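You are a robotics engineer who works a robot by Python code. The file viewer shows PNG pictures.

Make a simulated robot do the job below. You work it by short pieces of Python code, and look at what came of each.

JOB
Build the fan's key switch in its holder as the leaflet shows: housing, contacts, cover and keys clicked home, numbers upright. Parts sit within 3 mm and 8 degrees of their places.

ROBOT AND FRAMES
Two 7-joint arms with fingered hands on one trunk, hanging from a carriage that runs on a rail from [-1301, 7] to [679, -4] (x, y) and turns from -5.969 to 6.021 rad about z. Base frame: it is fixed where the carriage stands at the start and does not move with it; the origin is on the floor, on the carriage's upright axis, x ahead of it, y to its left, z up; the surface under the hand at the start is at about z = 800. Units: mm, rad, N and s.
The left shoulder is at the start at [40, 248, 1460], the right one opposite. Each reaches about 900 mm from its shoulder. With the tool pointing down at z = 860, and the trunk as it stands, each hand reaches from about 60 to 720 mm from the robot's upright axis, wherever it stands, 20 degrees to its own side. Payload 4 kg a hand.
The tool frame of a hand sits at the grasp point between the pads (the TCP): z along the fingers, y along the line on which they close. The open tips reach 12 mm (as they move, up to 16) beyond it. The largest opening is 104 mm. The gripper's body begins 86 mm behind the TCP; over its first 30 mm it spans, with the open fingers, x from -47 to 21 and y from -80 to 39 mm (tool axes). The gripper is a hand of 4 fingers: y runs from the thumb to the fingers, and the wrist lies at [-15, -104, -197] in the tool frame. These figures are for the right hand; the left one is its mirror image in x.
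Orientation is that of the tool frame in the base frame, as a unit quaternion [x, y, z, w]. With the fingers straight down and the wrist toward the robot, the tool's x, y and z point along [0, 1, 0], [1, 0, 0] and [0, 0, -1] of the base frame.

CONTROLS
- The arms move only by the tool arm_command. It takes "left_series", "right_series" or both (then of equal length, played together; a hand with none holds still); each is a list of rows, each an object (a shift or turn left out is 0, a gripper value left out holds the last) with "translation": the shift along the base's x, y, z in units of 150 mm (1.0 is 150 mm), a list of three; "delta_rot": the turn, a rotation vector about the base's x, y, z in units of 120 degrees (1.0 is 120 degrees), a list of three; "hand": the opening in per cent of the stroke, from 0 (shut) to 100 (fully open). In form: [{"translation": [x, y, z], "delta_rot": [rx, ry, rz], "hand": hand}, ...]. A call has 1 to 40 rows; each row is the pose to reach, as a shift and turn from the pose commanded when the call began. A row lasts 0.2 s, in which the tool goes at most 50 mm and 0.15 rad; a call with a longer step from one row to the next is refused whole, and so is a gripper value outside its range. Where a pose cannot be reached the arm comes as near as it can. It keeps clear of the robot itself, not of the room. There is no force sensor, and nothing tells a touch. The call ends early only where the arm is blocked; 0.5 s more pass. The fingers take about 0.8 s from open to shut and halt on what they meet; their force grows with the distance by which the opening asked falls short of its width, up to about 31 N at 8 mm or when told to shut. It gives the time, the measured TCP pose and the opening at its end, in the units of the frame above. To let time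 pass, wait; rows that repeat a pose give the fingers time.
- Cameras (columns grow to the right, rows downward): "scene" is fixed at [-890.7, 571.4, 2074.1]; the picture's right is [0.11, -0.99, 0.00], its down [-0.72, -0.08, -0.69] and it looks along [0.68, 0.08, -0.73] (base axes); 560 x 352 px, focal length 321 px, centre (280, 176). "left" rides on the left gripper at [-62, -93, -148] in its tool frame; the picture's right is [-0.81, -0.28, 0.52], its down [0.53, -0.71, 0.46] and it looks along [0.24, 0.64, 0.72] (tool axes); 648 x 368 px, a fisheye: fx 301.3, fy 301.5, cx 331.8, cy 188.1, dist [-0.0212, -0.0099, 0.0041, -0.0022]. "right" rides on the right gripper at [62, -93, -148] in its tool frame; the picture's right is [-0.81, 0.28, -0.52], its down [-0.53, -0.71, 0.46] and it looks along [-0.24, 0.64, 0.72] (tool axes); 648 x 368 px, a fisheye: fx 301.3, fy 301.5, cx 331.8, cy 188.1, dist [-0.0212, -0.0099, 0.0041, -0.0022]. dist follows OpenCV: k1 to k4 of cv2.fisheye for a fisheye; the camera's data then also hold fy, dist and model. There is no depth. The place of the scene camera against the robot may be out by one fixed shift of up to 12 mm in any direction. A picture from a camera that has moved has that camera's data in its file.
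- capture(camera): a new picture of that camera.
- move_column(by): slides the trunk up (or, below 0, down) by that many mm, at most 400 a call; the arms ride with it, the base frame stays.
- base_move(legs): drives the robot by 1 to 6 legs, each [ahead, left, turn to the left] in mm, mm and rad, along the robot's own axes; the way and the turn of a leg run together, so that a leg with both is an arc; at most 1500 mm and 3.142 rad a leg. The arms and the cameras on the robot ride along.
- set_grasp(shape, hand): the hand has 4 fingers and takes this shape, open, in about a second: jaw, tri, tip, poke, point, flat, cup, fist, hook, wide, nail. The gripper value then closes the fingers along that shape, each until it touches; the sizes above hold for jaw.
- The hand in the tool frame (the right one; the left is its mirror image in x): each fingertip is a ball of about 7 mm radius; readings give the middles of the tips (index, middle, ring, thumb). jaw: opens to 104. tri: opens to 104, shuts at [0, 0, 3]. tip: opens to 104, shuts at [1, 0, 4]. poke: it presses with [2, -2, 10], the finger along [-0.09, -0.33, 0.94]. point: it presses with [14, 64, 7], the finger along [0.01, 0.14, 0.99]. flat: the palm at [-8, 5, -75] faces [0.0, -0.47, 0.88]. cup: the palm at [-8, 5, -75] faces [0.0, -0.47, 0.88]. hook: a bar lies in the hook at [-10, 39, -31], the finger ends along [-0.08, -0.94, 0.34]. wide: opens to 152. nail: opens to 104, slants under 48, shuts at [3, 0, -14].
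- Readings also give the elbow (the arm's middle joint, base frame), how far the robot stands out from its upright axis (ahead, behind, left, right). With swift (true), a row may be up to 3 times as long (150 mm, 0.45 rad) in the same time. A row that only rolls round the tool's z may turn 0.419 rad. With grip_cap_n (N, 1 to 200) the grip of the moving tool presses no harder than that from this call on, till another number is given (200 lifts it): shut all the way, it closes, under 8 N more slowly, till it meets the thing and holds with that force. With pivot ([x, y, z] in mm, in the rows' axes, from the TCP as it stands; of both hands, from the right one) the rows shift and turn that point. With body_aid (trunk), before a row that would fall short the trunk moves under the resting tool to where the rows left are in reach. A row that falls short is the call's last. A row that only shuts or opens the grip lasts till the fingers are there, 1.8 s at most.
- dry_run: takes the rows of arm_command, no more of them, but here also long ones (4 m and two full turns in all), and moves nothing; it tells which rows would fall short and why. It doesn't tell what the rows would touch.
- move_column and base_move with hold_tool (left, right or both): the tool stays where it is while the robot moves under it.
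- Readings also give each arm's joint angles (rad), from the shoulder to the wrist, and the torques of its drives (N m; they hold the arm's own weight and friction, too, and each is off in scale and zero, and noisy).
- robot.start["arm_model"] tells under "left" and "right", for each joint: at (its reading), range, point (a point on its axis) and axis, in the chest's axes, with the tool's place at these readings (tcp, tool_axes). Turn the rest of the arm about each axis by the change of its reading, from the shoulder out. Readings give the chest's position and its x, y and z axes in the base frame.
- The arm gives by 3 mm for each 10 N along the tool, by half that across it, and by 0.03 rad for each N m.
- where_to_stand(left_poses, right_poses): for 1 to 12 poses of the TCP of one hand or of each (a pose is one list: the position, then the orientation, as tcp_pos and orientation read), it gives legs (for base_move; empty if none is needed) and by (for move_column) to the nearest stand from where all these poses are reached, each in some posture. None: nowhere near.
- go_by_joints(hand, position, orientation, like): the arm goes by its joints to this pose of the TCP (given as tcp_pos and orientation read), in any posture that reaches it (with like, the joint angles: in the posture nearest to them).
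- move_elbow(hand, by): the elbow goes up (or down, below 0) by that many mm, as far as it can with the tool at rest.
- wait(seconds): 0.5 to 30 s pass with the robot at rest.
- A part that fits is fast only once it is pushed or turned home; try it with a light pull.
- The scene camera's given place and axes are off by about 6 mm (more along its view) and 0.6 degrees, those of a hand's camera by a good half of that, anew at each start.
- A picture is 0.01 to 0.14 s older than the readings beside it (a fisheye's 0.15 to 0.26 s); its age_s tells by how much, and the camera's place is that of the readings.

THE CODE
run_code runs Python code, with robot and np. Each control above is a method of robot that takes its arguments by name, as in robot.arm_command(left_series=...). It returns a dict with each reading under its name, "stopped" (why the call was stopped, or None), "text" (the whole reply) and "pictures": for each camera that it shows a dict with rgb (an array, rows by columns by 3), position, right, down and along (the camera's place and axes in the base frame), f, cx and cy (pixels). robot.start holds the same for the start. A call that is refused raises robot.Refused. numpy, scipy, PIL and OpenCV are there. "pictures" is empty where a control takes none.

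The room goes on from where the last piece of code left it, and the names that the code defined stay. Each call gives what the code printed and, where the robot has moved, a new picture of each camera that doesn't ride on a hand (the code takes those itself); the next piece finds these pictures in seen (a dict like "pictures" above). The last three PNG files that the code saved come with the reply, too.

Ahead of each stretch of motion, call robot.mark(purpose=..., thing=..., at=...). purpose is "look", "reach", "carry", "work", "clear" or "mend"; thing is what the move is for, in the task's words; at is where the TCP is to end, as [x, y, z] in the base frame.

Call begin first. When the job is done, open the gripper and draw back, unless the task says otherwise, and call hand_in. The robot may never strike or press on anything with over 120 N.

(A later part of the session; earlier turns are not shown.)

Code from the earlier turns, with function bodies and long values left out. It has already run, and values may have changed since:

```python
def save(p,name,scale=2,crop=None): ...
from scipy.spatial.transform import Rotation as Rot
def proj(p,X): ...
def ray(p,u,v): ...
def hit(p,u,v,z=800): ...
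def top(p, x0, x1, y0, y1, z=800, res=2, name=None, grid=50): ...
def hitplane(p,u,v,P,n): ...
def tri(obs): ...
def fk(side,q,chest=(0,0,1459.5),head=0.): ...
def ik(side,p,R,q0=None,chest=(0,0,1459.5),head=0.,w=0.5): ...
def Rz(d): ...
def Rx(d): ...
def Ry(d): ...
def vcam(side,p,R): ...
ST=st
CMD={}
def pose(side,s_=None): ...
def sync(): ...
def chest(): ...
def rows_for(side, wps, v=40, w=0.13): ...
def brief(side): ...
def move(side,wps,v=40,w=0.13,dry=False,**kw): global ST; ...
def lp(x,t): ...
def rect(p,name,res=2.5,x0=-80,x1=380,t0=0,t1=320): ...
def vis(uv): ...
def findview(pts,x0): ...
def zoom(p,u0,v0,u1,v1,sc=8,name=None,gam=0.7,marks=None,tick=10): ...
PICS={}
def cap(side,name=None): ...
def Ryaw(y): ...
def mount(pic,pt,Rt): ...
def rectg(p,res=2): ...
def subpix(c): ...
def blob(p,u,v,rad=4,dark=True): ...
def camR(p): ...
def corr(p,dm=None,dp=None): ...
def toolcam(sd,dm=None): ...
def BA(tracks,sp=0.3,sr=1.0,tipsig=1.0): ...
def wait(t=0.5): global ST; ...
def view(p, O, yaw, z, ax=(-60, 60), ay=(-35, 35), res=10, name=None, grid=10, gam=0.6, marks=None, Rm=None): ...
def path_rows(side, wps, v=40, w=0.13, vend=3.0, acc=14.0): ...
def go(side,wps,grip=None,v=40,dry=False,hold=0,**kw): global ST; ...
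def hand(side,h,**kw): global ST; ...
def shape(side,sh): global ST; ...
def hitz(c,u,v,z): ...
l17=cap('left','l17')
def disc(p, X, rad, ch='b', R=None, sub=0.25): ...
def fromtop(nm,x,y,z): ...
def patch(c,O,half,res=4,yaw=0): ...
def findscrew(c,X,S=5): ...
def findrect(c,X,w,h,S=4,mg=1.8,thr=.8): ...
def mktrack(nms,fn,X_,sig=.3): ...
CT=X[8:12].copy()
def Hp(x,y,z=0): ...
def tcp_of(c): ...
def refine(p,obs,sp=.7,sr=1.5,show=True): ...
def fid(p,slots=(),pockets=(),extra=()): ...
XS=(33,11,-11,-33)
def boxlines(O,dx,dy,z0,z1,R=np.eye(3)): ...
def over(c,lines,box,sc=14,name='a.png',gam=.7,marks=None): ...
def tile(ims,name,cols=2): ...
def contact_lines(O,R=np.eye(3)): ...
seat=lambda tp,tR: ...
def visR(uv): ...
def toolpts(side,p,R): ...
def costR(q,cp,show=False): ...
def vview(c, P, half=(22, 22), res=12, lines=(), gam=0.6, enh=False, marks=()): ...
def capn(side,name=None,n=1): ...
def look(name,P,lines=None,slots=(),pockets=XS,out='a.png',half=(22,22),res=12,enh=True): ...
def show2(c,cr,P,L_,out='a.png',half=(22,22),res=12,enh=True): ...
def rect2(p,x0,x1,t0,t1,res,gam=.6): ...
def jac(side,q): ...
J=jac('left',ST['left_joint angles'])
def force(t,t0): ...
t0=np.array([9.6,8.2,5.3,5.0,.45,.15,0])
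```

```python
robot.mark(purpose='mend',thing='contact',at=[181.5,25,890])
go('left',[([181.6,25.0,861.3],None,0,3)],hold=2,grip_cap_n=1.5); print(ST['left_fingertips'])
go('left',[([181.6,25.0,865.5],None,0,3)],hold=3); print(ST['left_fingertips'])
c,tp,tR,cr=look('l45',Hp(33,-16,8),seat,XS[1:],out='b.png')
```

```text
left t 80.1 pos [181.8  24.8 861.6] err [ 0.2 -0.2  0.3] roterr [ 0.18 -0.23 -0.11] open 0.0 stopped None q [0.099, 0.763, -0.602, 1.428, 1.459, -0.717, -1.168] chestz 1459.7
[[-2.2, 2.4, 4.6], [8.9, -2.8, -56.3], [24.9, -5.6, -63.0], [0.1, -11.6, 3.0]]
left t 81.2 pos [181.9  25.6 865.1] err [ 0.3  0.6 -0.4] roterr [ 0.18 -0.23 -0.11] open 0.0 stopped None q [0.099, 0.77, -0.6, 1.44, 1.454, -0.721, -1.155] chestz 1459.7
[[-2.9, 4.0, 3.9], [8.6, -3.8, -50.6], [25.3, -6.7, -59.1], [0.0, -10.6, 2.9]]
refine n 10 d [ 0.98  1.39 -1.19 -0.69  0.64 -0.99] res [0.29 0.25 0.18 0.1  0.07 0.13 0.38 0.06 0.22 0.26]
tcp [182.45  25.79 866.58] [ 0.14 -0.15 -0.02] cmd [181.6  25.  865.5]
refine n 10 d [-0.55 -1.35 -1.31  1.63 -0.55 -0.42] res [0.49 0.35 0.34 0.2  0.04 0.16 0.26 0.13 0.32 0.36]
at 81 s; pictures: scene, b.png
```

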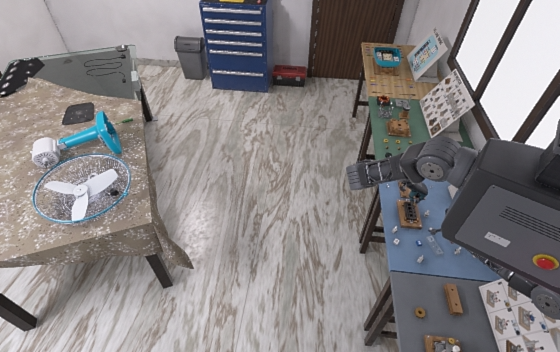

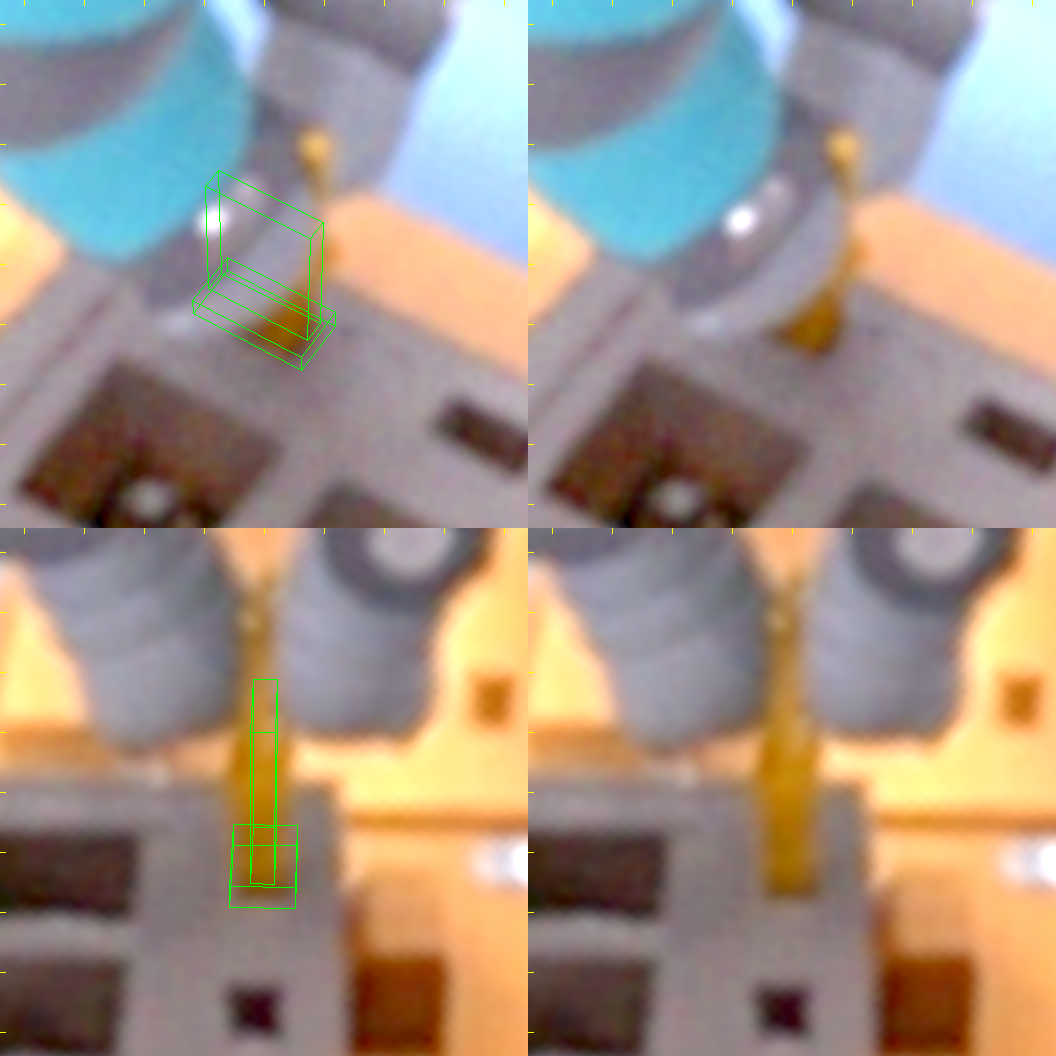

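```python
go('left',[([181.6,25.0,865.6],None,0,3)],hold=1,grip_cap_n=14)
go('left',[([181.5,25.2,895],None,0,10),([181.2,25.0,871],None,0,8)],hold=3); print(ST['left_fingertips'])
c,tp,tR,cr=look('l46',Hp(33,-16,8),lambda tp,tR:contact_lines(tp+[.3,2.6,.9])+boxlines(Hp(33,-16),8.4,4.6,0,0),XS[1:],out='b.png')
```

```text
left t 82.1 pos [181.8  25.5 865. ] err [ 0.2  0.5 -0.6] roterr [ 0.18 -0.23 -0.11] open 0.0 stopped None q [0.099, 0.77, -0.6, 1.44, 1.454, -0.721, -1.155] chestz 1459.7
left t 84.2 pos [181.6  23.9 872.8] err [ 0.4 -1.1  1.8] roterr [ 0.18 -0.23 -0.11] open 0.0 stopped None q [0.096, 0.78, -0.595, 1.461, 1.449, -0.724, -1.138] chestz 1459.7
[[-2.3, 3.3, 3.9], [8.5, -3.3, -58.1], [24.3, -5.0, -65.6], [0.5, -8.3, 2.8]]
refine n 10 d [1.11 0.9  0.27 0.1  0.69 0.33] res [0.39 0.26 0.09 0.17 0.08 0.11 0.21 0.08 0.21 0.22]
tcp [182.31  25.48 871.77] [ 0.15 -0.1  -0.03] cmd [181.2  25.  871. ]
refine n 10 d [-0.68 -1.29 -1.33  1.29 -0.47 -0.19] res [0.53 0.32 0.37 0.19 0.09 0.2  0.08 0.13 0.26 0.43]
at 84 s; pictures: scene, b.png
```

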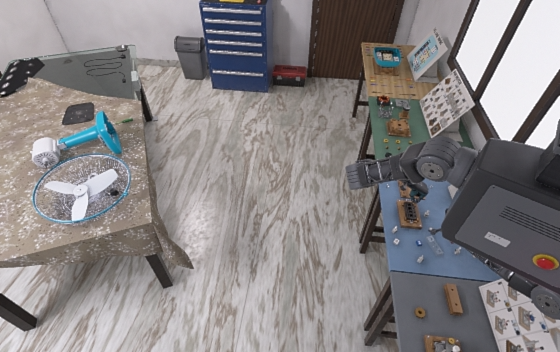

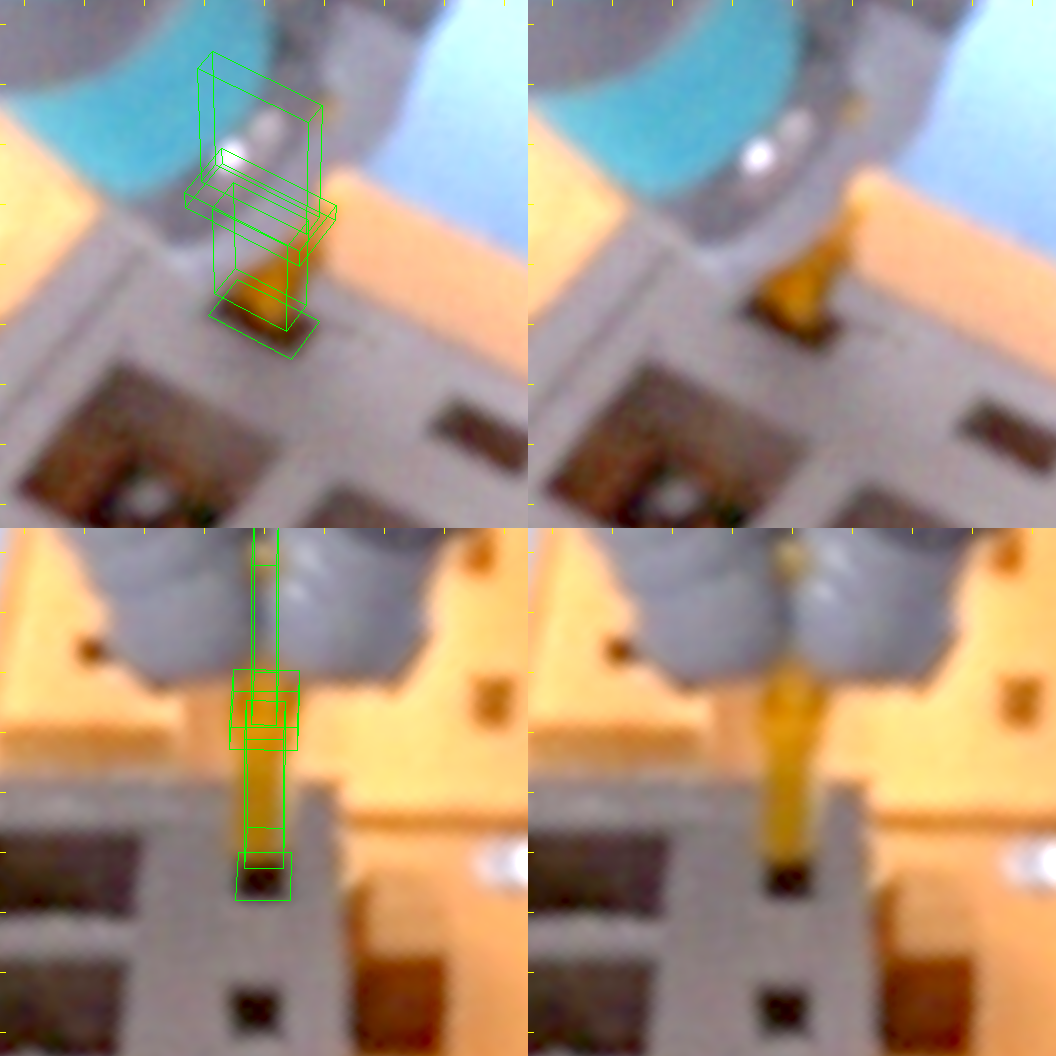

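```python
robot.mark(purpose='work',thing='contact',at=[181.5,25.5,855])
go('left',[([180.8,25.0,856],None,0,3),([177.2,26.3,845],None,0,2.5)],hold=2); print(force(ST['left_joint torques'],t0))
go('left',[([180.8,25.1,854.5],None,0,4)],hold=1); print(force(ST['left_joint torques'],t0))
go('left',[([181.0,25.1,855],None,0,4)],hold=2,grip_cap_n=1.5)
c,tp,tR,cr=look('l47',Hp(33,-16,8),seat,XS[1:],out='a.png')
go('left',[([181.2,25.1,861],None,0,2)],hold=3); print(force(ST['left_joint torques'],t0))
c,tp,tR,cr=look('l48',Hp(33,-16,8),seat,XS[1:],out='b.png')
```

```text
left t 86.7 pos [183.2  25.4 853.8] err [ 6.  -0.9  8.8] roterr [-0.17 -0.34  0.24] open 0.0 stopped None q [0.094, 0.742, -0.597, 1.401, 1.466, -0.709, -1.199] chestz 1459.8
[  0.36  -1.94 -18.78]
left t 87.6 pos [181.3  24.7 856.7] err [ 0.5 -0.4  2.2] roterr [ 0.18 -0.11  0.12] open 0.0 stopped None q [0.11, 0.757, -0.621, 1.405, 1.475, -0.703, -1.185] chestz 1459.5
[ 1.17 -2.22 -4.12]
left t 88.7 pos [182.4  24.6 856.2] err [ 1.4 -0.5  1.2] roterr [ 0.18 -0.11  0.  ] open 0.0 stopped None q [0.113, 0.757, -0.621, 1.405, 1.473, -0.707, -1.183] chestz 1459.7
refine n 10 d [-0.18  0.73  0.56  0.15 -0.22  0.68] res [0.17 0.21 0.09 0.19 0.06 0.11 0.41 0.17 0.27 0.23]
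tcp [182.28  25.6  856.48] [ 0.08 -0.11 -0.02] cmd [181.   25.1 855. ]
refine n 10 d [-0.86 -1.69  0.04  1.45 -0.02 -0.36] res [0.44 0.57 0.35 0.37 0.09 0.14 0.05 0.27 0.34 0.38]
left t 90.2 pos [180.9  25.3 860.4] err [-0.3  0.2 -0.6] roterr [ 0.18 -0.11  0.  ] open 0.0 stopped None q [0.108, 0.768, -0.62, 1.424, 1.47, -0.707, -1.169] chestz 1459.7
[-0.86  0.64  4.09]
refine n 10 d [-0.19  0.45  0.09  0.4  -0.15  0.05] res [0.33 0.22 0.2  0.13 0.06 0.08 0.28 0.11 0.17 0.21]
tcp [181.37  25.65 861.07] [ 0.15 -0.14  0.03] cmd [181.2  25.1 861. ]
refine n 10 d [-0.84 -1.96  0.03  1.6  -0.14 -0.63] res [0.53 0.59 0.33 0.25 0.04 0.11 0.15 0.27 0.33 0.42]
at 90 s; pictures: scene, a.png, b.png
```

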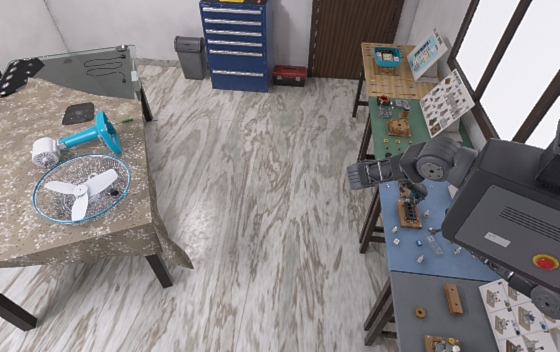

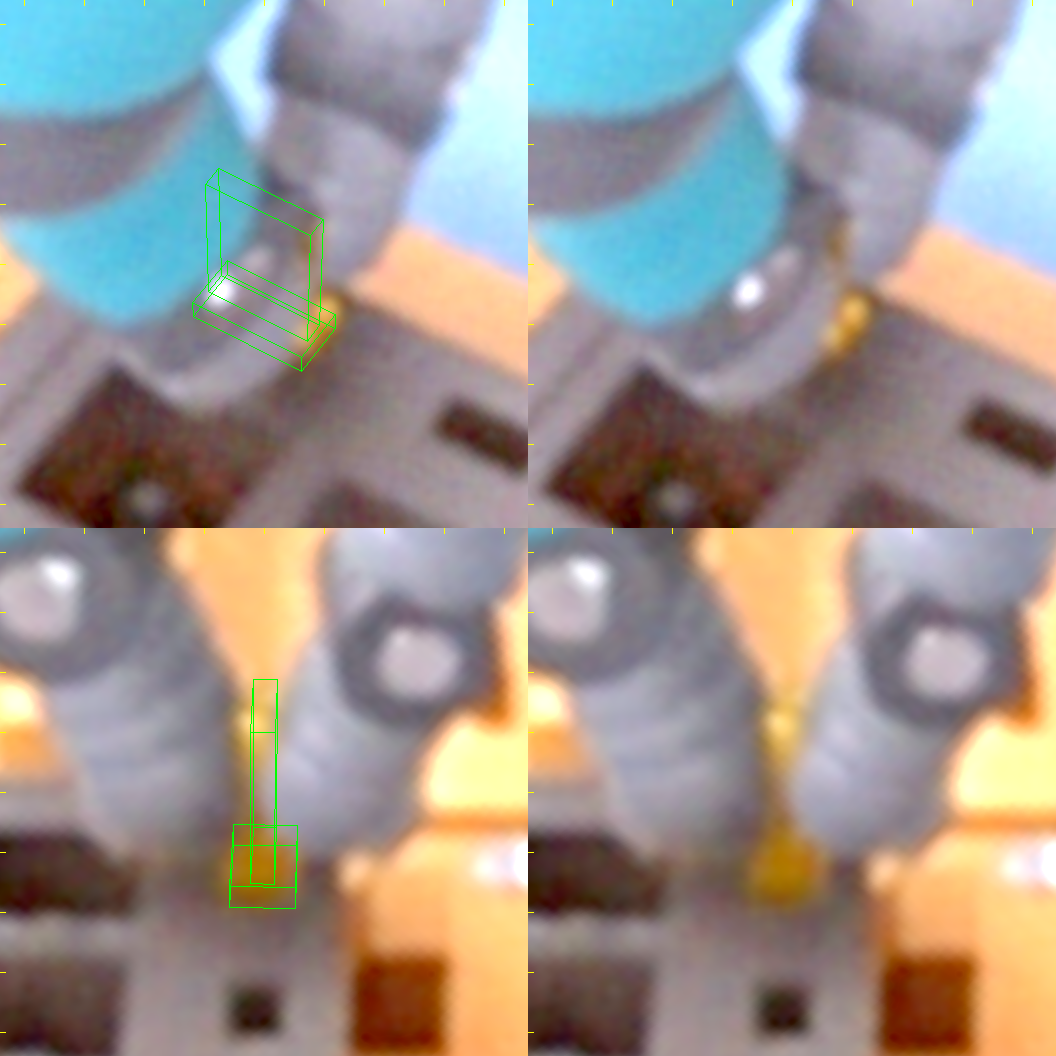

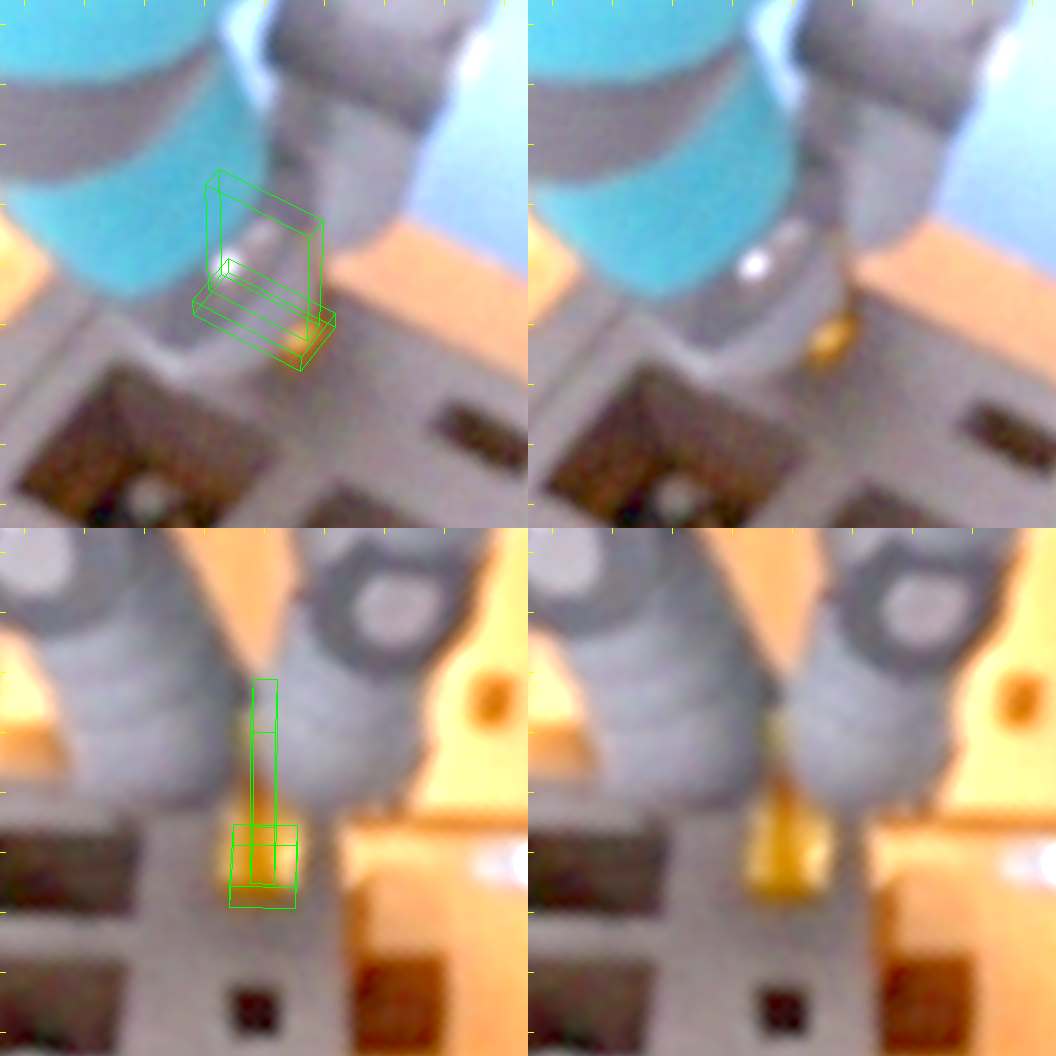

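```python
print(ik('right',*pose('right'),ST['right_joint angles'],chest=(-236,0,1460),head=-.502))
robot.mark(purpose='clear',thing='contact',at=[181,25,885])
hand('left',16,grip_cap_n=7)
go('left',[([181.2,25.1,875],None),([225,45,878],Ryaw(-90))])
robot.mark(purpose='reach',thing='contact',at=[326.5,49,838])
def base(dx,dth=0,hold=None):
    global ST
    h=ST['robot x, y, heading'][2]; kw={'hold_tool':hold} if hold else {}
    legs=([[dx*np.cos(h),-dx*np.sin(h),0]] if dx else [])+([[0,0,dth]] if dth else [])
    ST=robot.base_move(legs=legs,**kw); sync(); print(ST['robot x, y, heading'],ST['stopped'],ST['left_tcp_pos'],ST['right_tcp_pos'])
base(90,hold='right')
go('left',[([326.5,48.6,858],Ryaw(-90),16)],hold=3)
l49=cap('left','l49'); c=fid(l49,XS,XS); tp,tR=tcp_of(c); print(tp,CMD['left'][0])
rr=cap('right','r49'); cr=fid(rr,XS[1:],XS); 
tile([vview(c,CT[1],lines=contact_lines(CT[1])[:24]),vview(c,Hp(33,-16,8),lines=seat(0,0)),vview(cr,Hp(33,-16,8),lines=seat(0,0)),vview(cr,Hp(33,-16,8))],'a.png')
```

```text
(array([-0.16,  0.15, -1.15,  1.6 , -1.11, -1.11,  1.01]), np.float64(0.00045907385519994336), array([[-285.86, -173.97, 1460.  ],
       [-320.41, -236.91, 1460.  ],
       [-340.75, -242.38, 1365.02],
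       [-364.54, -236.49, 1137.06],
       [-283.11, -169.48, 1087.24],
       [ -97.69,  -24.6 , 1045.47],
       [ -56.18,  -45.56, 1015.98]]))
left t 91.2 pos [181.7  26.2 862.4] err [0.5 1.1 1.4] roterr [ 0.18 -0.11  0.  ] open 15.1 stopped None q [0.108, 0.77, -0.62, 1.428, 1.468, -0.707, -1.166] chestz 1459.7
[[0.1, 14.5, 4.4], [9.2, -3.6, -47.9], [24.8, -7.0, -55.3], [0.2, -16.3, 2.7]]
left t 92.5 pos [224.8  44.9 878.9] err [-0.2 -0.1  0.9] roterr [ 0.   -0.23 -0.  ] open 15.5 stopped None q [0.199, 0.787, -0.613, 1.361, 1.463, -0.805, -1.157] chestz 1459.7
[-236.6, 1.1, -0.505] None [315.3, 43.9, 877.7] [49.0, -105.5, 894.5]
left t 97.0 pos [324.9  46.5 858.9] err [-1.6 -2.1  0.9] roterr [ 0.   -0.23 -0.11] open 15.5 stopped None q [0.229, 0.735, -0.611, 1.244, 1.492, -0.813, -1.253] chestz 1459.9
refine n 11 d [ 0.82  0.69  0.06 -0.26  0.27 -0.39] res [0.22 0.15 0.13 0.27 0.07 0.07 0.09 0.41 0.15 0.08 0.15]
[325.5   47.3  858.12] [326.5  48.6 858. ]
refine n 10 d [-1.15 -1.08 -0.26  0.67 -0.28 -0.51] res [0.53 0.48 0.33 0.18 0.05 0.24 0.09 0.23 0.34 0.36]
at 97 s; pictures: scene, a.png
```

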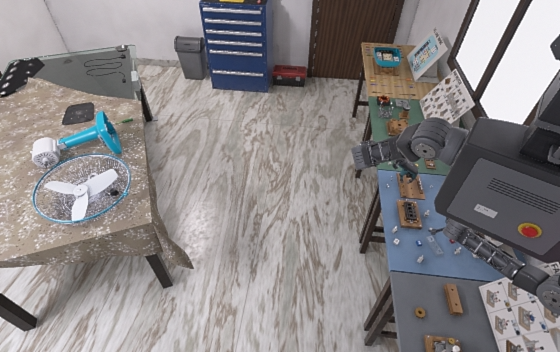

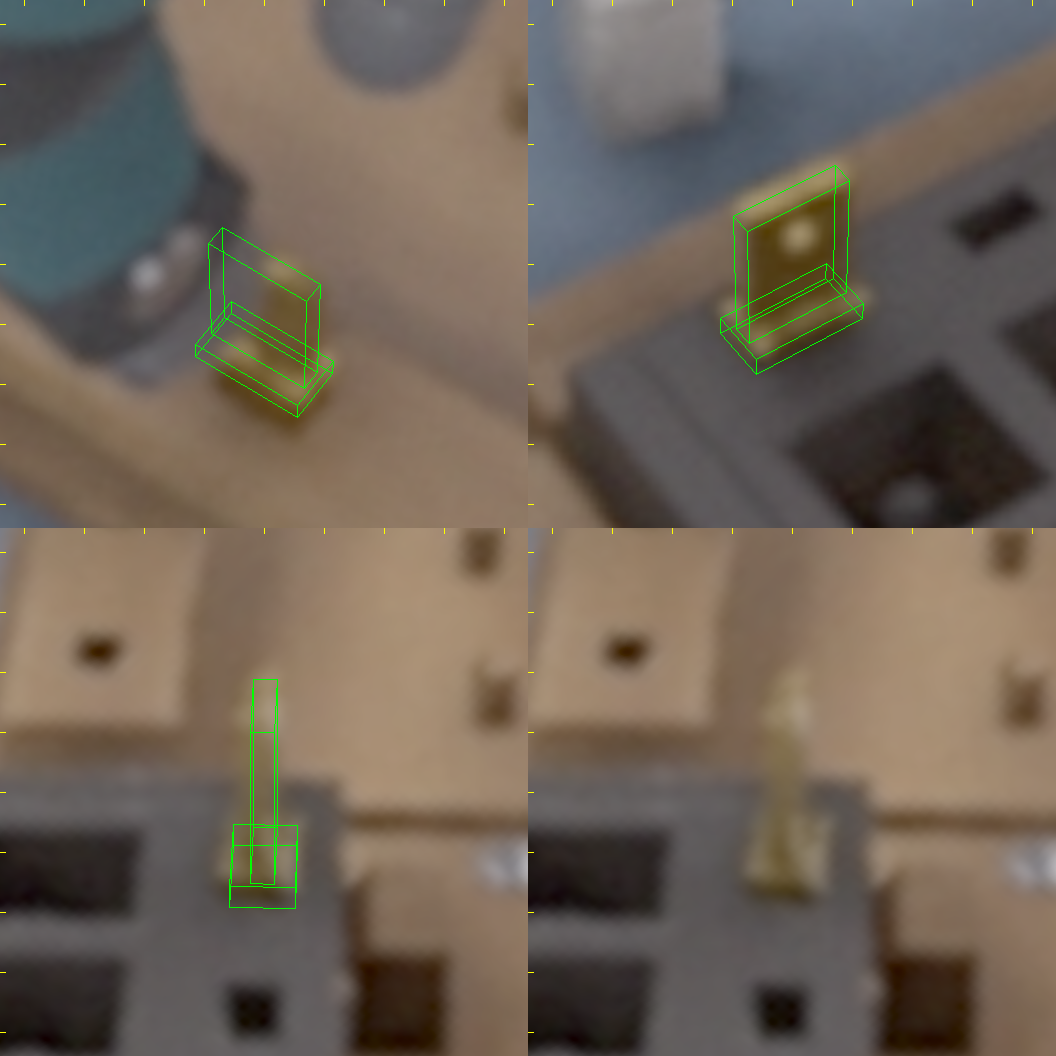

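```python
OFF=tp-CMD['left'][0]
def C(p): return np.array(p,float)-OFF
def pick_contact(P,xs,tilt=-2):
    T=Hp(xs,-16)
    go('left',[(C([P[0]+.3,P[1]-.7,836.2]),None,16,12)],hold=1,grip=0,grip_cap_n=7); print(ST['left_fingertips'])
    robot.mark(purpose='carry',thing='contact',at=[T[0],T[1],857])
    p=CMD['left'][0]
    go('left',[(p+[0,0,18],None,0,8),(p+[-10,0,58],None),(C([T[0]+10,T[1]-.7,893]),Rx(tilt)@Ryaw(-90)),(C([T[0],T[1]-.7,873]),None,0,10)],hold=3,grip_cap_n=14); print(ST['left_fingertips'])
pick_contact([325.8,48.2],11)
c,tp,tR,cr=look('l50',Hp(11,-16,10),lambda tp,tR:contact_lines(tp+[0,.7,.8])+boxlines(Hp(11,-16),8.4,4.6,0,0),XS[2:],out='b.png')
```

```text
left t 99.1 pos [325.2  48.  835.9] err [-1.9  -0.8  -0.18] roterr [ 0.11 -0.23 -0.11] open 0.0 stopped None q [0.244, 0.682, -0.609, 1.147, 1.51, -0.806, -1.333] chestz 1459.9
[[-1.3, 4.7, 4.1], [9.2, -3.6, -47.9], [24.1, -7.1, -56.6], [-0.2, -6.6, 2.4]]
left t 102.3 pos [160.1  26.8 873.4] err [-1.09 -2.13  0.52] roterr [ 0.17  0.34 -0.01] open 0.0 stopped None q [-0.129, 0.881, -0.649, 1.777, 1.152, -0.567, -0.799] chestz 1459.9
[[-1.3, 4.5, 4.8], [9.1, -2.2, -57.9], [24.8, -3.8, -65.0], [1.3, -6.0, 1.9]]
refine n 8 d [ 0.13  0.85 -0.21 -0.67 -0.2  -0.7 ] res [0.27 0.19 0.05 0.13 0.17 0.18 0.14 0.21]
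tcp [160.55  28.62 872.31] [0.15 0.17 0.08] cmd [161.19  28.93 872.88]
refine n 9 d [-1.2  -1.02 -0.22  0.92 -0.22 -0.71] res [0.57 0.53 0.41 0.1  0.28 0.07 0.26 0.36 0.31]
at 102 s; pictures: scene, b.png
```

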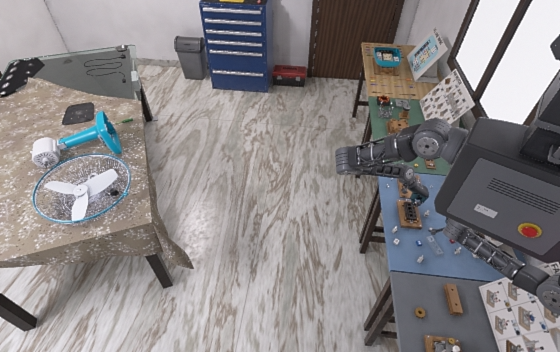

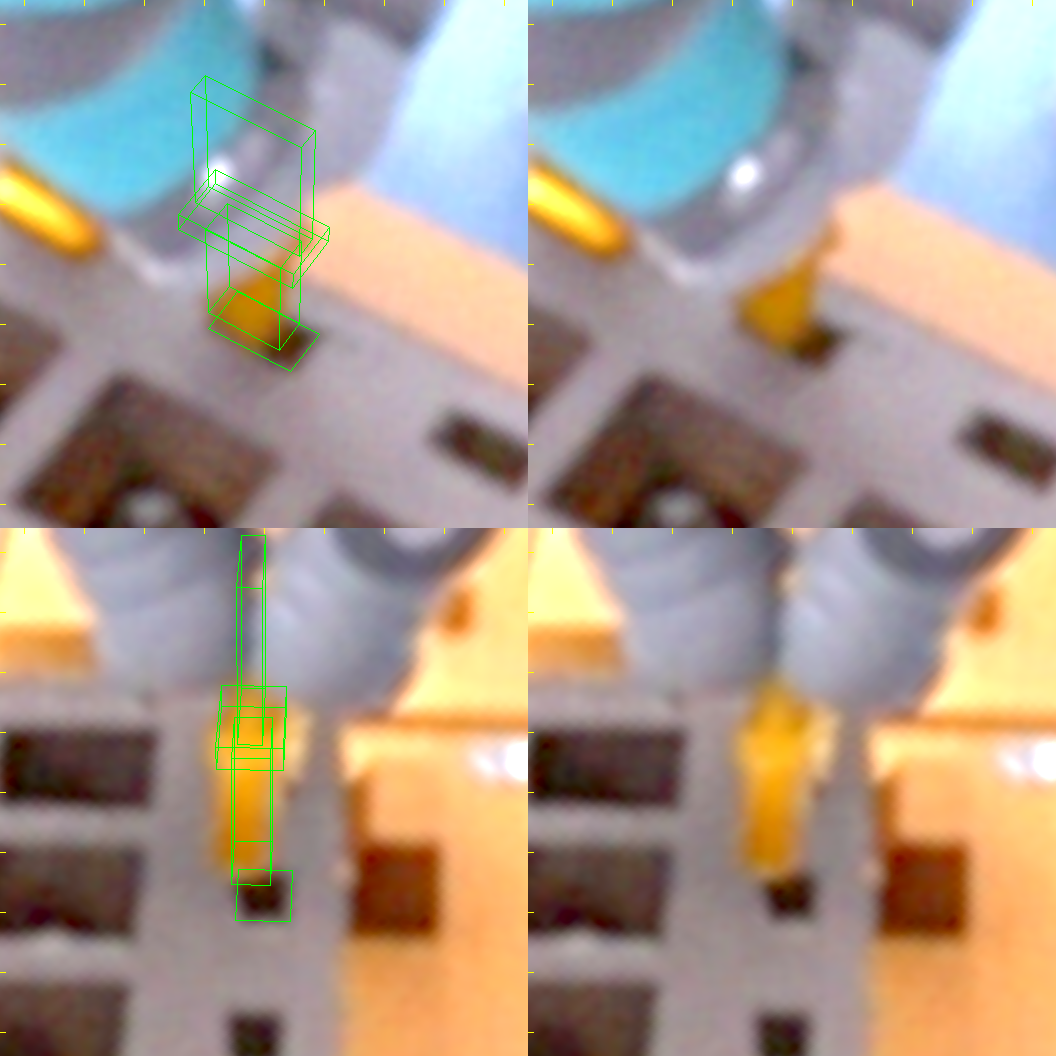

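```python
def unv(c,P,x,y,half=(22,22),res=12):
    a=np.array(P,float)-c['position']; a/=np.linalg.norm(a); rt=np.cross(a,[0,0,1]); rt/=np.linalg.norm(rt); dn=np.cross(a,rt)
    x=x%(2*half[0]*res); y=y%(2*half[1]*res)
    return proj(c,np.array(P)+(x/res-half[0])*rt+(y/res-half[1])*dn)
def align(tp,tip,axis_up,target,dyaw=0):
    # command pose that stands the part upright with its tip at target
    a=np.array(axis_up,float); a/=np.linalg.norm(a); rv=np.cross(a,[0,0,1]); dR=Rz(dyaw)@Rot.from_rotvec(rv).as_matrix()
    true=np.array(target)+dR@(tp-np.array(tip)); return true+(CMD['left'][0]-tp),dR@CMD['left'][1]
CPL=np.array([-0.42,0.12,-1.0])
def seat_contact(tp,tip,top,xs,name,push=10.5):
    p,R=align(tp,tip,np.array(top)-tip,Hp(xs,-16,2.5)); s0=p+[0,0,-14.5]; print(p,s0)
    robot.mark(purpose='work',thing='contact',at=s0.tolist())
    go('left',[(p,R,0,4)],hold=1); t0=np.array(ST['left_joint torques'])
    global J; J=jac('left',ST['left_joint angles'])
    go('left',[(s0,None,0,3),(s0+push*CPL*[.85,1,1],None,0,2.5)],hold=2); print('F',force(ST['left_joint torques'],t0))
    lk=look(name+'a',Hp(xs,-16,8),lambda tp,tR:contact_lines(Hp(xs,-16,16))[:24],[x for x in XS if x<xs],out='a.png')
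    go('left',[(s0+[0,0,-1],None,0,4)],hold=1)
    go('left',[(s0+[0,0,-.7],None,0,4),(s0+[0,0,-.6],None,0,.05),(s0+[0,0,5],None,0,2)],hold=3,grip_cap_n=1.5); print('F',force(ST['left_joint torques'],t0))
    return look(name+'b',Hp(xs,-16,8),lambda tp,tR:contact_lines(Hp(xs,-16,16))[:24],[x for x in XS if x<xs],out='b.png')
c,tp,tR,cr=seat_contact(tp,np.array([160.65,30.2,846.3]),[160.6,29.0,874.3],11,'l51')
```

```text
[160.78  28.16 871.33] [160.78  28.16 856.83]
left t 103.4 pos [158.9  27.  871.3] err [-1.88 -1.16 -0.03] roterr [ 0.1  -0.22  0.01] open 0.0 stopped None q [-0.143, 0.89, -0.649, 1.766, 1.236, -0.517, -0.885] chestz 1459.9
left t 105.9 pos [159.5  28.6 854.2] err [ 2.47 -0.82  7.87] roterr [-0.25 -0.33  0.13] open 0.0 stopped None q [-0.134, 0.86, -0.667, 1.707, 1.279, -0.49, -0.956] chestz 1458.7
F [  0.43  -1.44 -18.02]
refine n 8 d [-0.02 -0.09 -1.25 -0.4  -0.45 -1.02] res [0.18 0.13 0.23 0.08 0.41 0.15 0.03 0.21]
tcp [159.56  28.59 854.82] [-0.33 -0.37  0.17] cmd [157.03  29.42 846.33]
refine n 7 d [-1.06 -0.41  0.31  0.58 -0.61 -1.02] res [0.48 0.45 0.35 0.13 0.3  0.4  0.42]
left t 106.8 pos [158.6  29.3 855.4] err [-2.18  1.14 -0.43] roterr [ 0.21 -0.21  0.24] open 0.0 stopped None q [-0.133, 0.864, -0.665, 1.714, 1.267, -0.501, -0.939] chestz 1458.4
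left t 108.7 pos [159.4  26.5 860.9] err [-1.38 -1.66 -0.93] roterr [ 0.21 -0.21  0.12] open 0.0 stopped None q [-0.133, 0.871, -0.661, 1.728, 1.257, -0.508, -0.922] chestz 1459.2
F [ 1.11 -1.11  1.65]
refine n 8 d [ 0.4   0.22 -1.38 -0.45 -0.13 -1.48] res [0.19 0.3  0.24 0.11 0.39 0.2  0.08 0.23]
tcp [159.43  27.71 861.03] [ 0.24 -0.11  0.04] cmd [160.78  28.16 861.83]
refine n 8 d [-0.44 -0.24  0.32  0.08  0.16 -0.78] res [0.38 0.71 0.35 0.17 0.16 0.41 0.31 0.33]
at 109 s; pictures: scene, a.png, b.png
```

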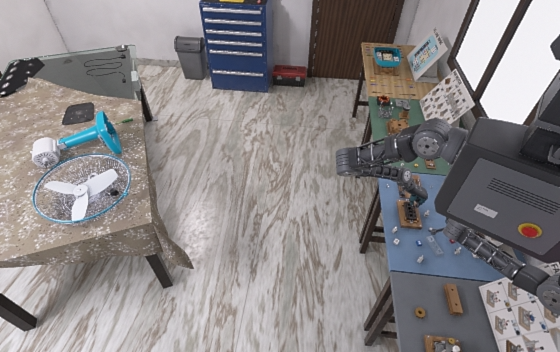

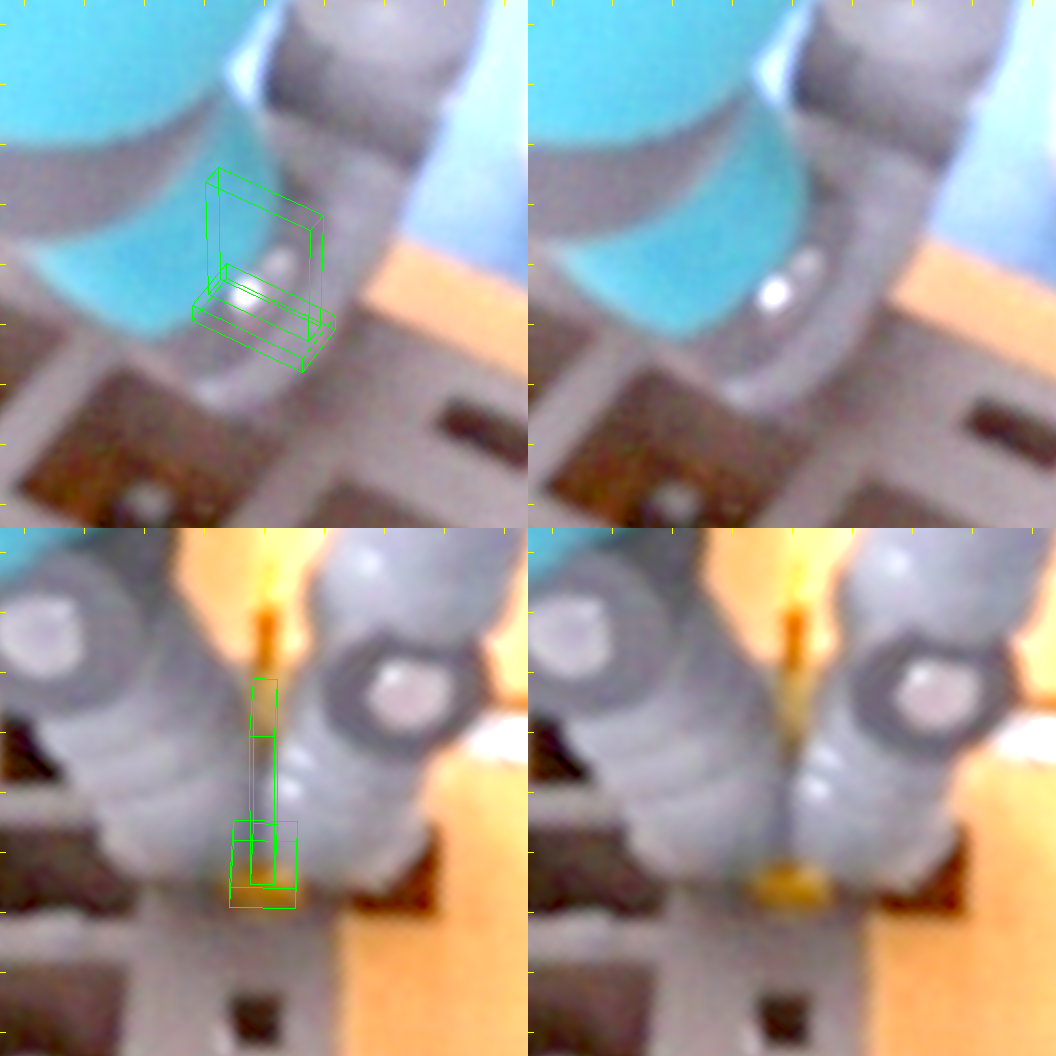

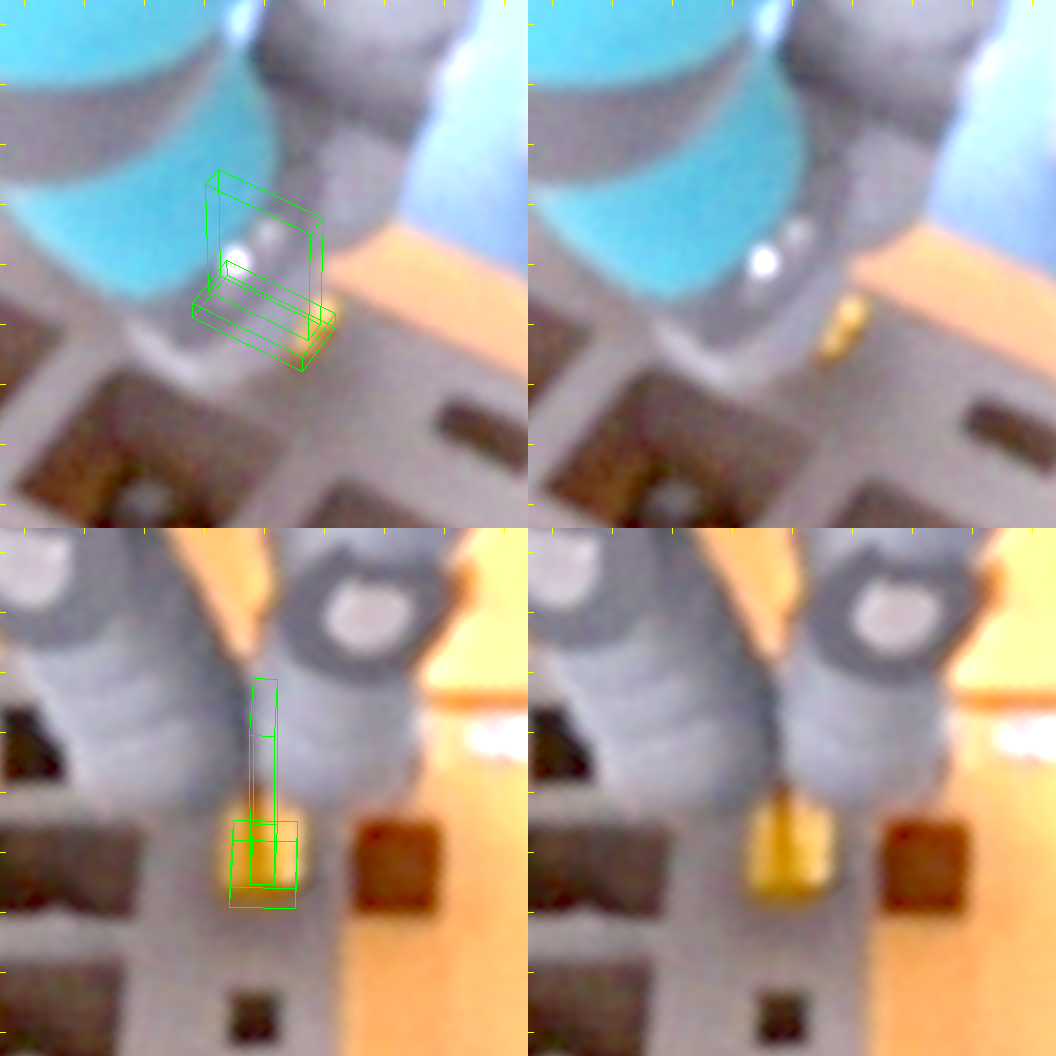

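```python
def next_contact(P,name):
    global OFF
    robot.mark(purpose='clear',thing='contact',at=(CMD['left'][0]+[0,0,18]).tolist())
    hand('left',17,grip_cap_n=7)
    robot.mark(purpose='reach',thing='contact',at=[P[0],P[1],836])
    p=CMD['left'][0]
    go('left',[(p+[0,0,20],None),(C([P[0]-40,P[1],878]),Ryaw(-90)),(C([P[0]+.3,P[1]-.7,853]),None)],hold=3)
    pic=cap('left',name); c=fid(pic,(),XS); tp,tR=tcp_of(c); OFF=tp-CMD['left'][0]; print(tp,OFF)
    tile([vview(c,P,lines=contact_lines(np.array(P))[:24]),vview(c,P)],'a.png'); return c
c=next_contact([369.8,48.1,837],'l52')
```

```text
left t 109.9 pos [159.7  27.5 861.9] err [-1.08 -0.66  0.07] roterr [ 0.21 -0.21  0.12] open 17.0 stopped None q [-0.134, 0.874, -0.66, 1.731, 1.257, -0.508, -0.918] chestz 1459.2
[[-0.7, 16.1, 4.3], [9.1, -3.1, -48.0], [24.5, -7.1, -56.4], [-0.7, -16.3, 3.3]]
left t 112.4 pos [368.9  48.3 853.4] err [-2.2  -0.4   0.52] roterr [ 0.11 -0.11 -0.23] open 17.1 stopped None q [0.368, 0.653, -0.611, 1.009, 1.539, -0.887, -1.391] chestz 1459.2
refine n 6 d [ 1.53 -0.25  0.08  0.55  0.5   0.73] res [0.36 0.2  0.32 0.23 0.07 0.11]
[368.19  47.59 852.84] [-2.91 -1.12 -0.04]
at 112 s; pictures: scene, a.png
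```

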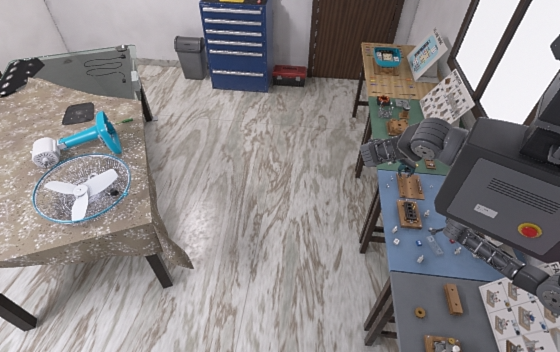

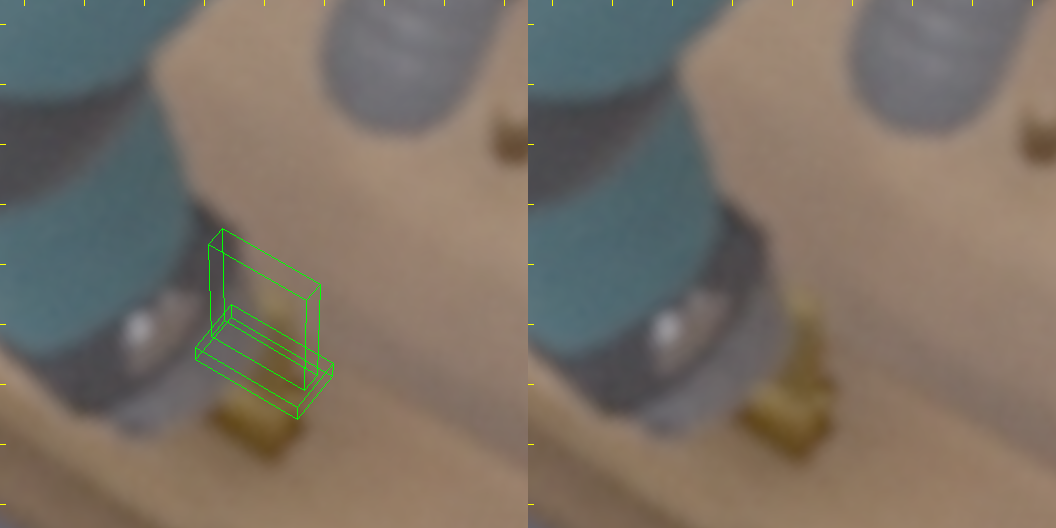

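```python
c17=fid(l17,XS,XS); c49=fid(l49,(),XS); c52=c
ims=[view(k,[345,45],0,819,ax=(-90,90),ay=(-22,22),res=6.5) for k in (c17,c49,c52)]
tile(ims,'a.png',1); save(PICS['l52'],'l.png')
```

```text
refine n 12 d [-0.35  0.06  0.53  0.6  -0.52 -0.18] res [0.38 0.11 0.09 0.15 0.16 0.08 0.08 0.05 0.22 0.13 0.13 0.19]
refine n 8 d [ 0.83  0.68  0.05 -0.25  0.22 -0.36] res [0.2  0.14 0.13 0.27 0.42 0.16 0.09 0.14]
at 112 s; pictures: a.png, l.png
```

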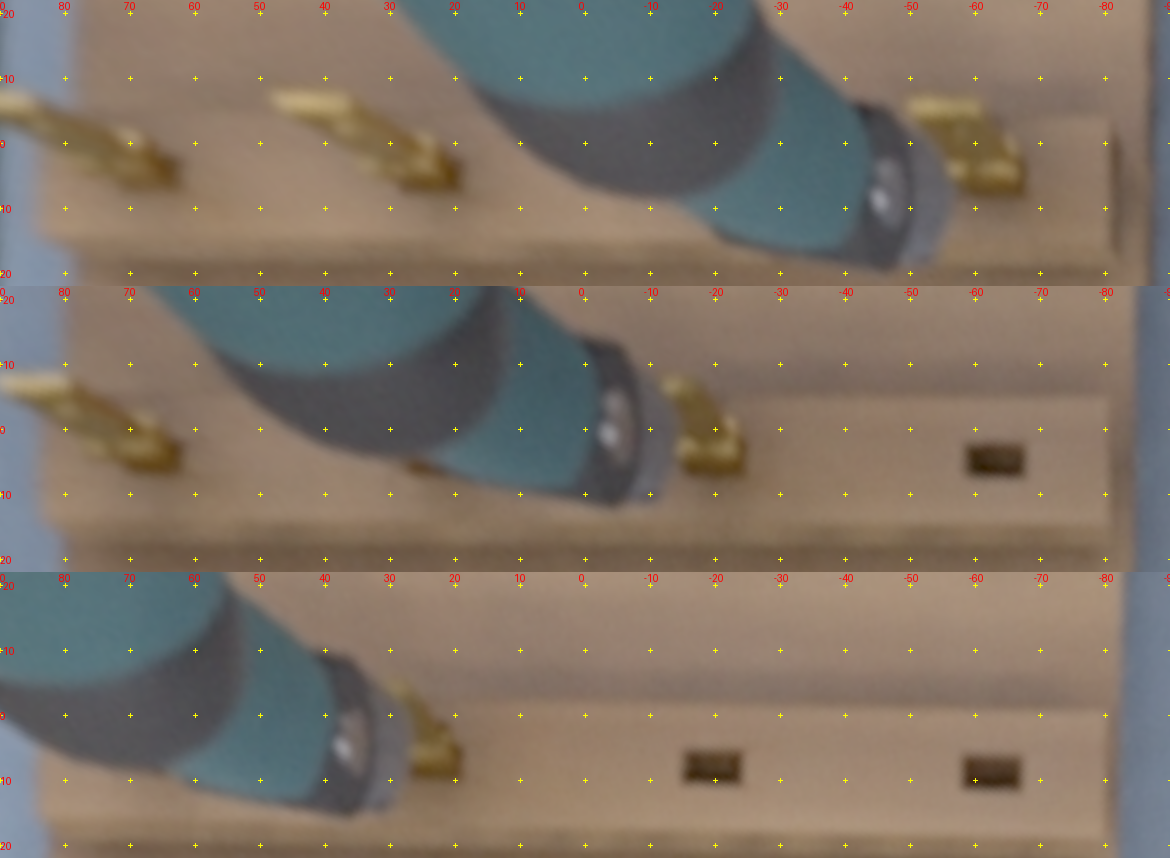

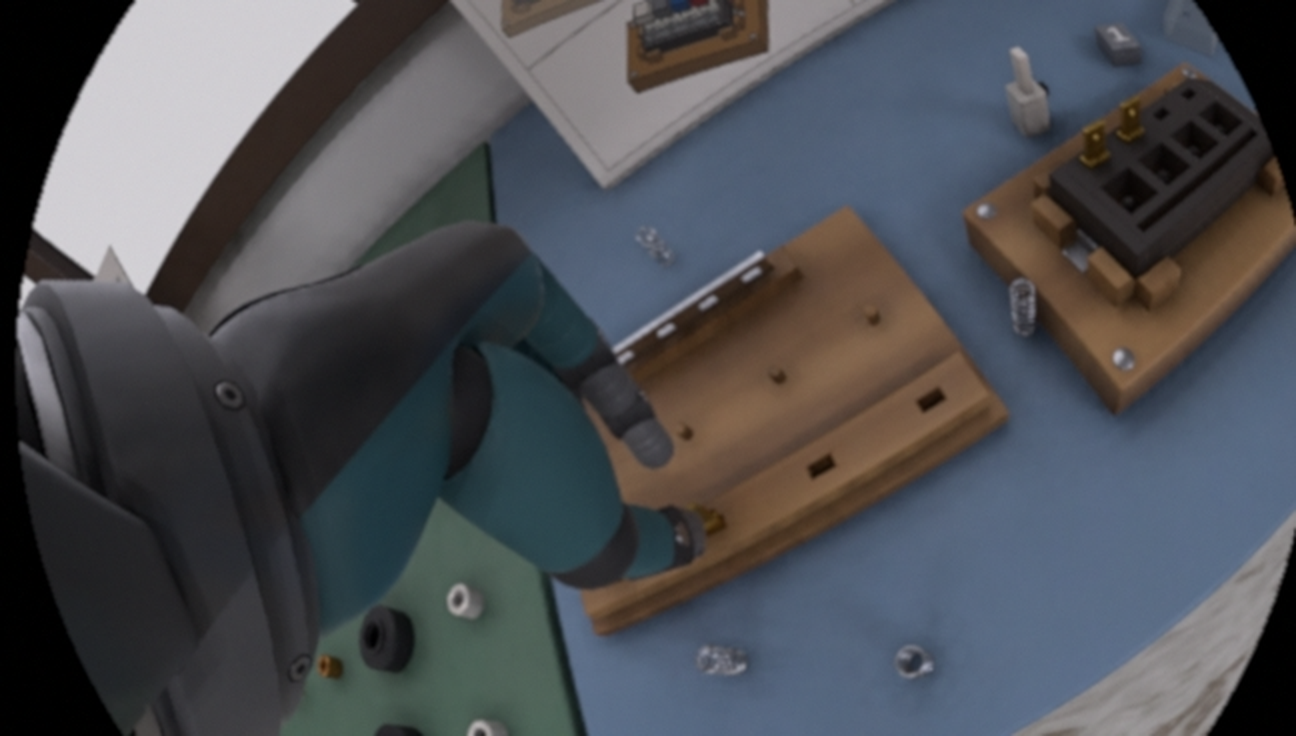

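```python
def pick_contact(P,xs,tilt=-3):
    global OFF
    T=Hp(xs,-16)
    go('left',[(C([P[0]+.3,P[1]-.7,853]),None,17,6),(C([P[0]+.3,P[1]-.7,836.6]),None,17,10)],hold=1,grip=0,grip_cap_n=5); print(ST['left_fingertips'])
    robot.mark(purpose='carry',thing='contact',at=[T[0],T[1],857])
    p=CMD['left'][0]; OFF=np.array([-1.1,-.4,-.6])
    go('left',[(p+[0,0,20],None,0,6),(p+[-10,0,58],None),(C([T[0]+10,T[1]-.7,893]),Rx(tilt)@Ryaw(-90)),(C([T[0],T[1]-.7,873]),None,0,10)],hold=3,grip_cap_n=12); print(ST['left_fingertips'])
pick_contact([370.2,51.0],-11)
c,tp,tR,cr=look('l53',Hp(-11,-16,10),lambda tp,tR:contact_lines(tp+[0,.7,.8])+boxlines(Hp(-11,-16),8.4,4.6,0,0),XS[3:],out='b.png')
```

```text
left t 114.4 pos [371.9  49.7 836.9] err [-1.51 -1.72  0.26] roterr [ 0.11  0.   -0.  ] open 0.0 stopped None q [0.389, 0.611, -0.604, 0.913, 1.555, -0.887, -1.466] chestz 1459.2
[[-0.7, 6.1, 3.8], [9.1, -3.1, -48.0], [24.5, -7.1, -56.4], [0.1, -9.2, 3.2]]
left t 118.0 pos [138.3  27.8 873.9] err [-0.99 -0.38  0.3 ] roterr [ 0.25 -0.   -0.  ] open 0.0 stopped None q [-0.164, 0.913, -0.681, 1.831, 1.093, -0.506, -0.73] chestz 1458.8
[[-1.8, 4.4, 3.5], [9.1, -2.3, -59.1], [25.2, -3.9, -66.4], [-0.8, -7.0, 3.2]]
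refine n 7 d [ 0.54 -0.25 -1.25 -0.09  0.15 -1.02] res [0.22 0.24 0.09 0.13 0.23 0.23 0.35]
tcp [137.94  28.71 873.8 ] [0.29 0.09 0.09] cmd [139.29  28.18 873.6 ]
refine n 7 d [-0.6  -0.32  0.32  0.21  0.06 -0.82] res [0.32 0.6  0.37 0.24 0.27 0.46 0.34]
at 118 s; pictures: scene, b.png
```

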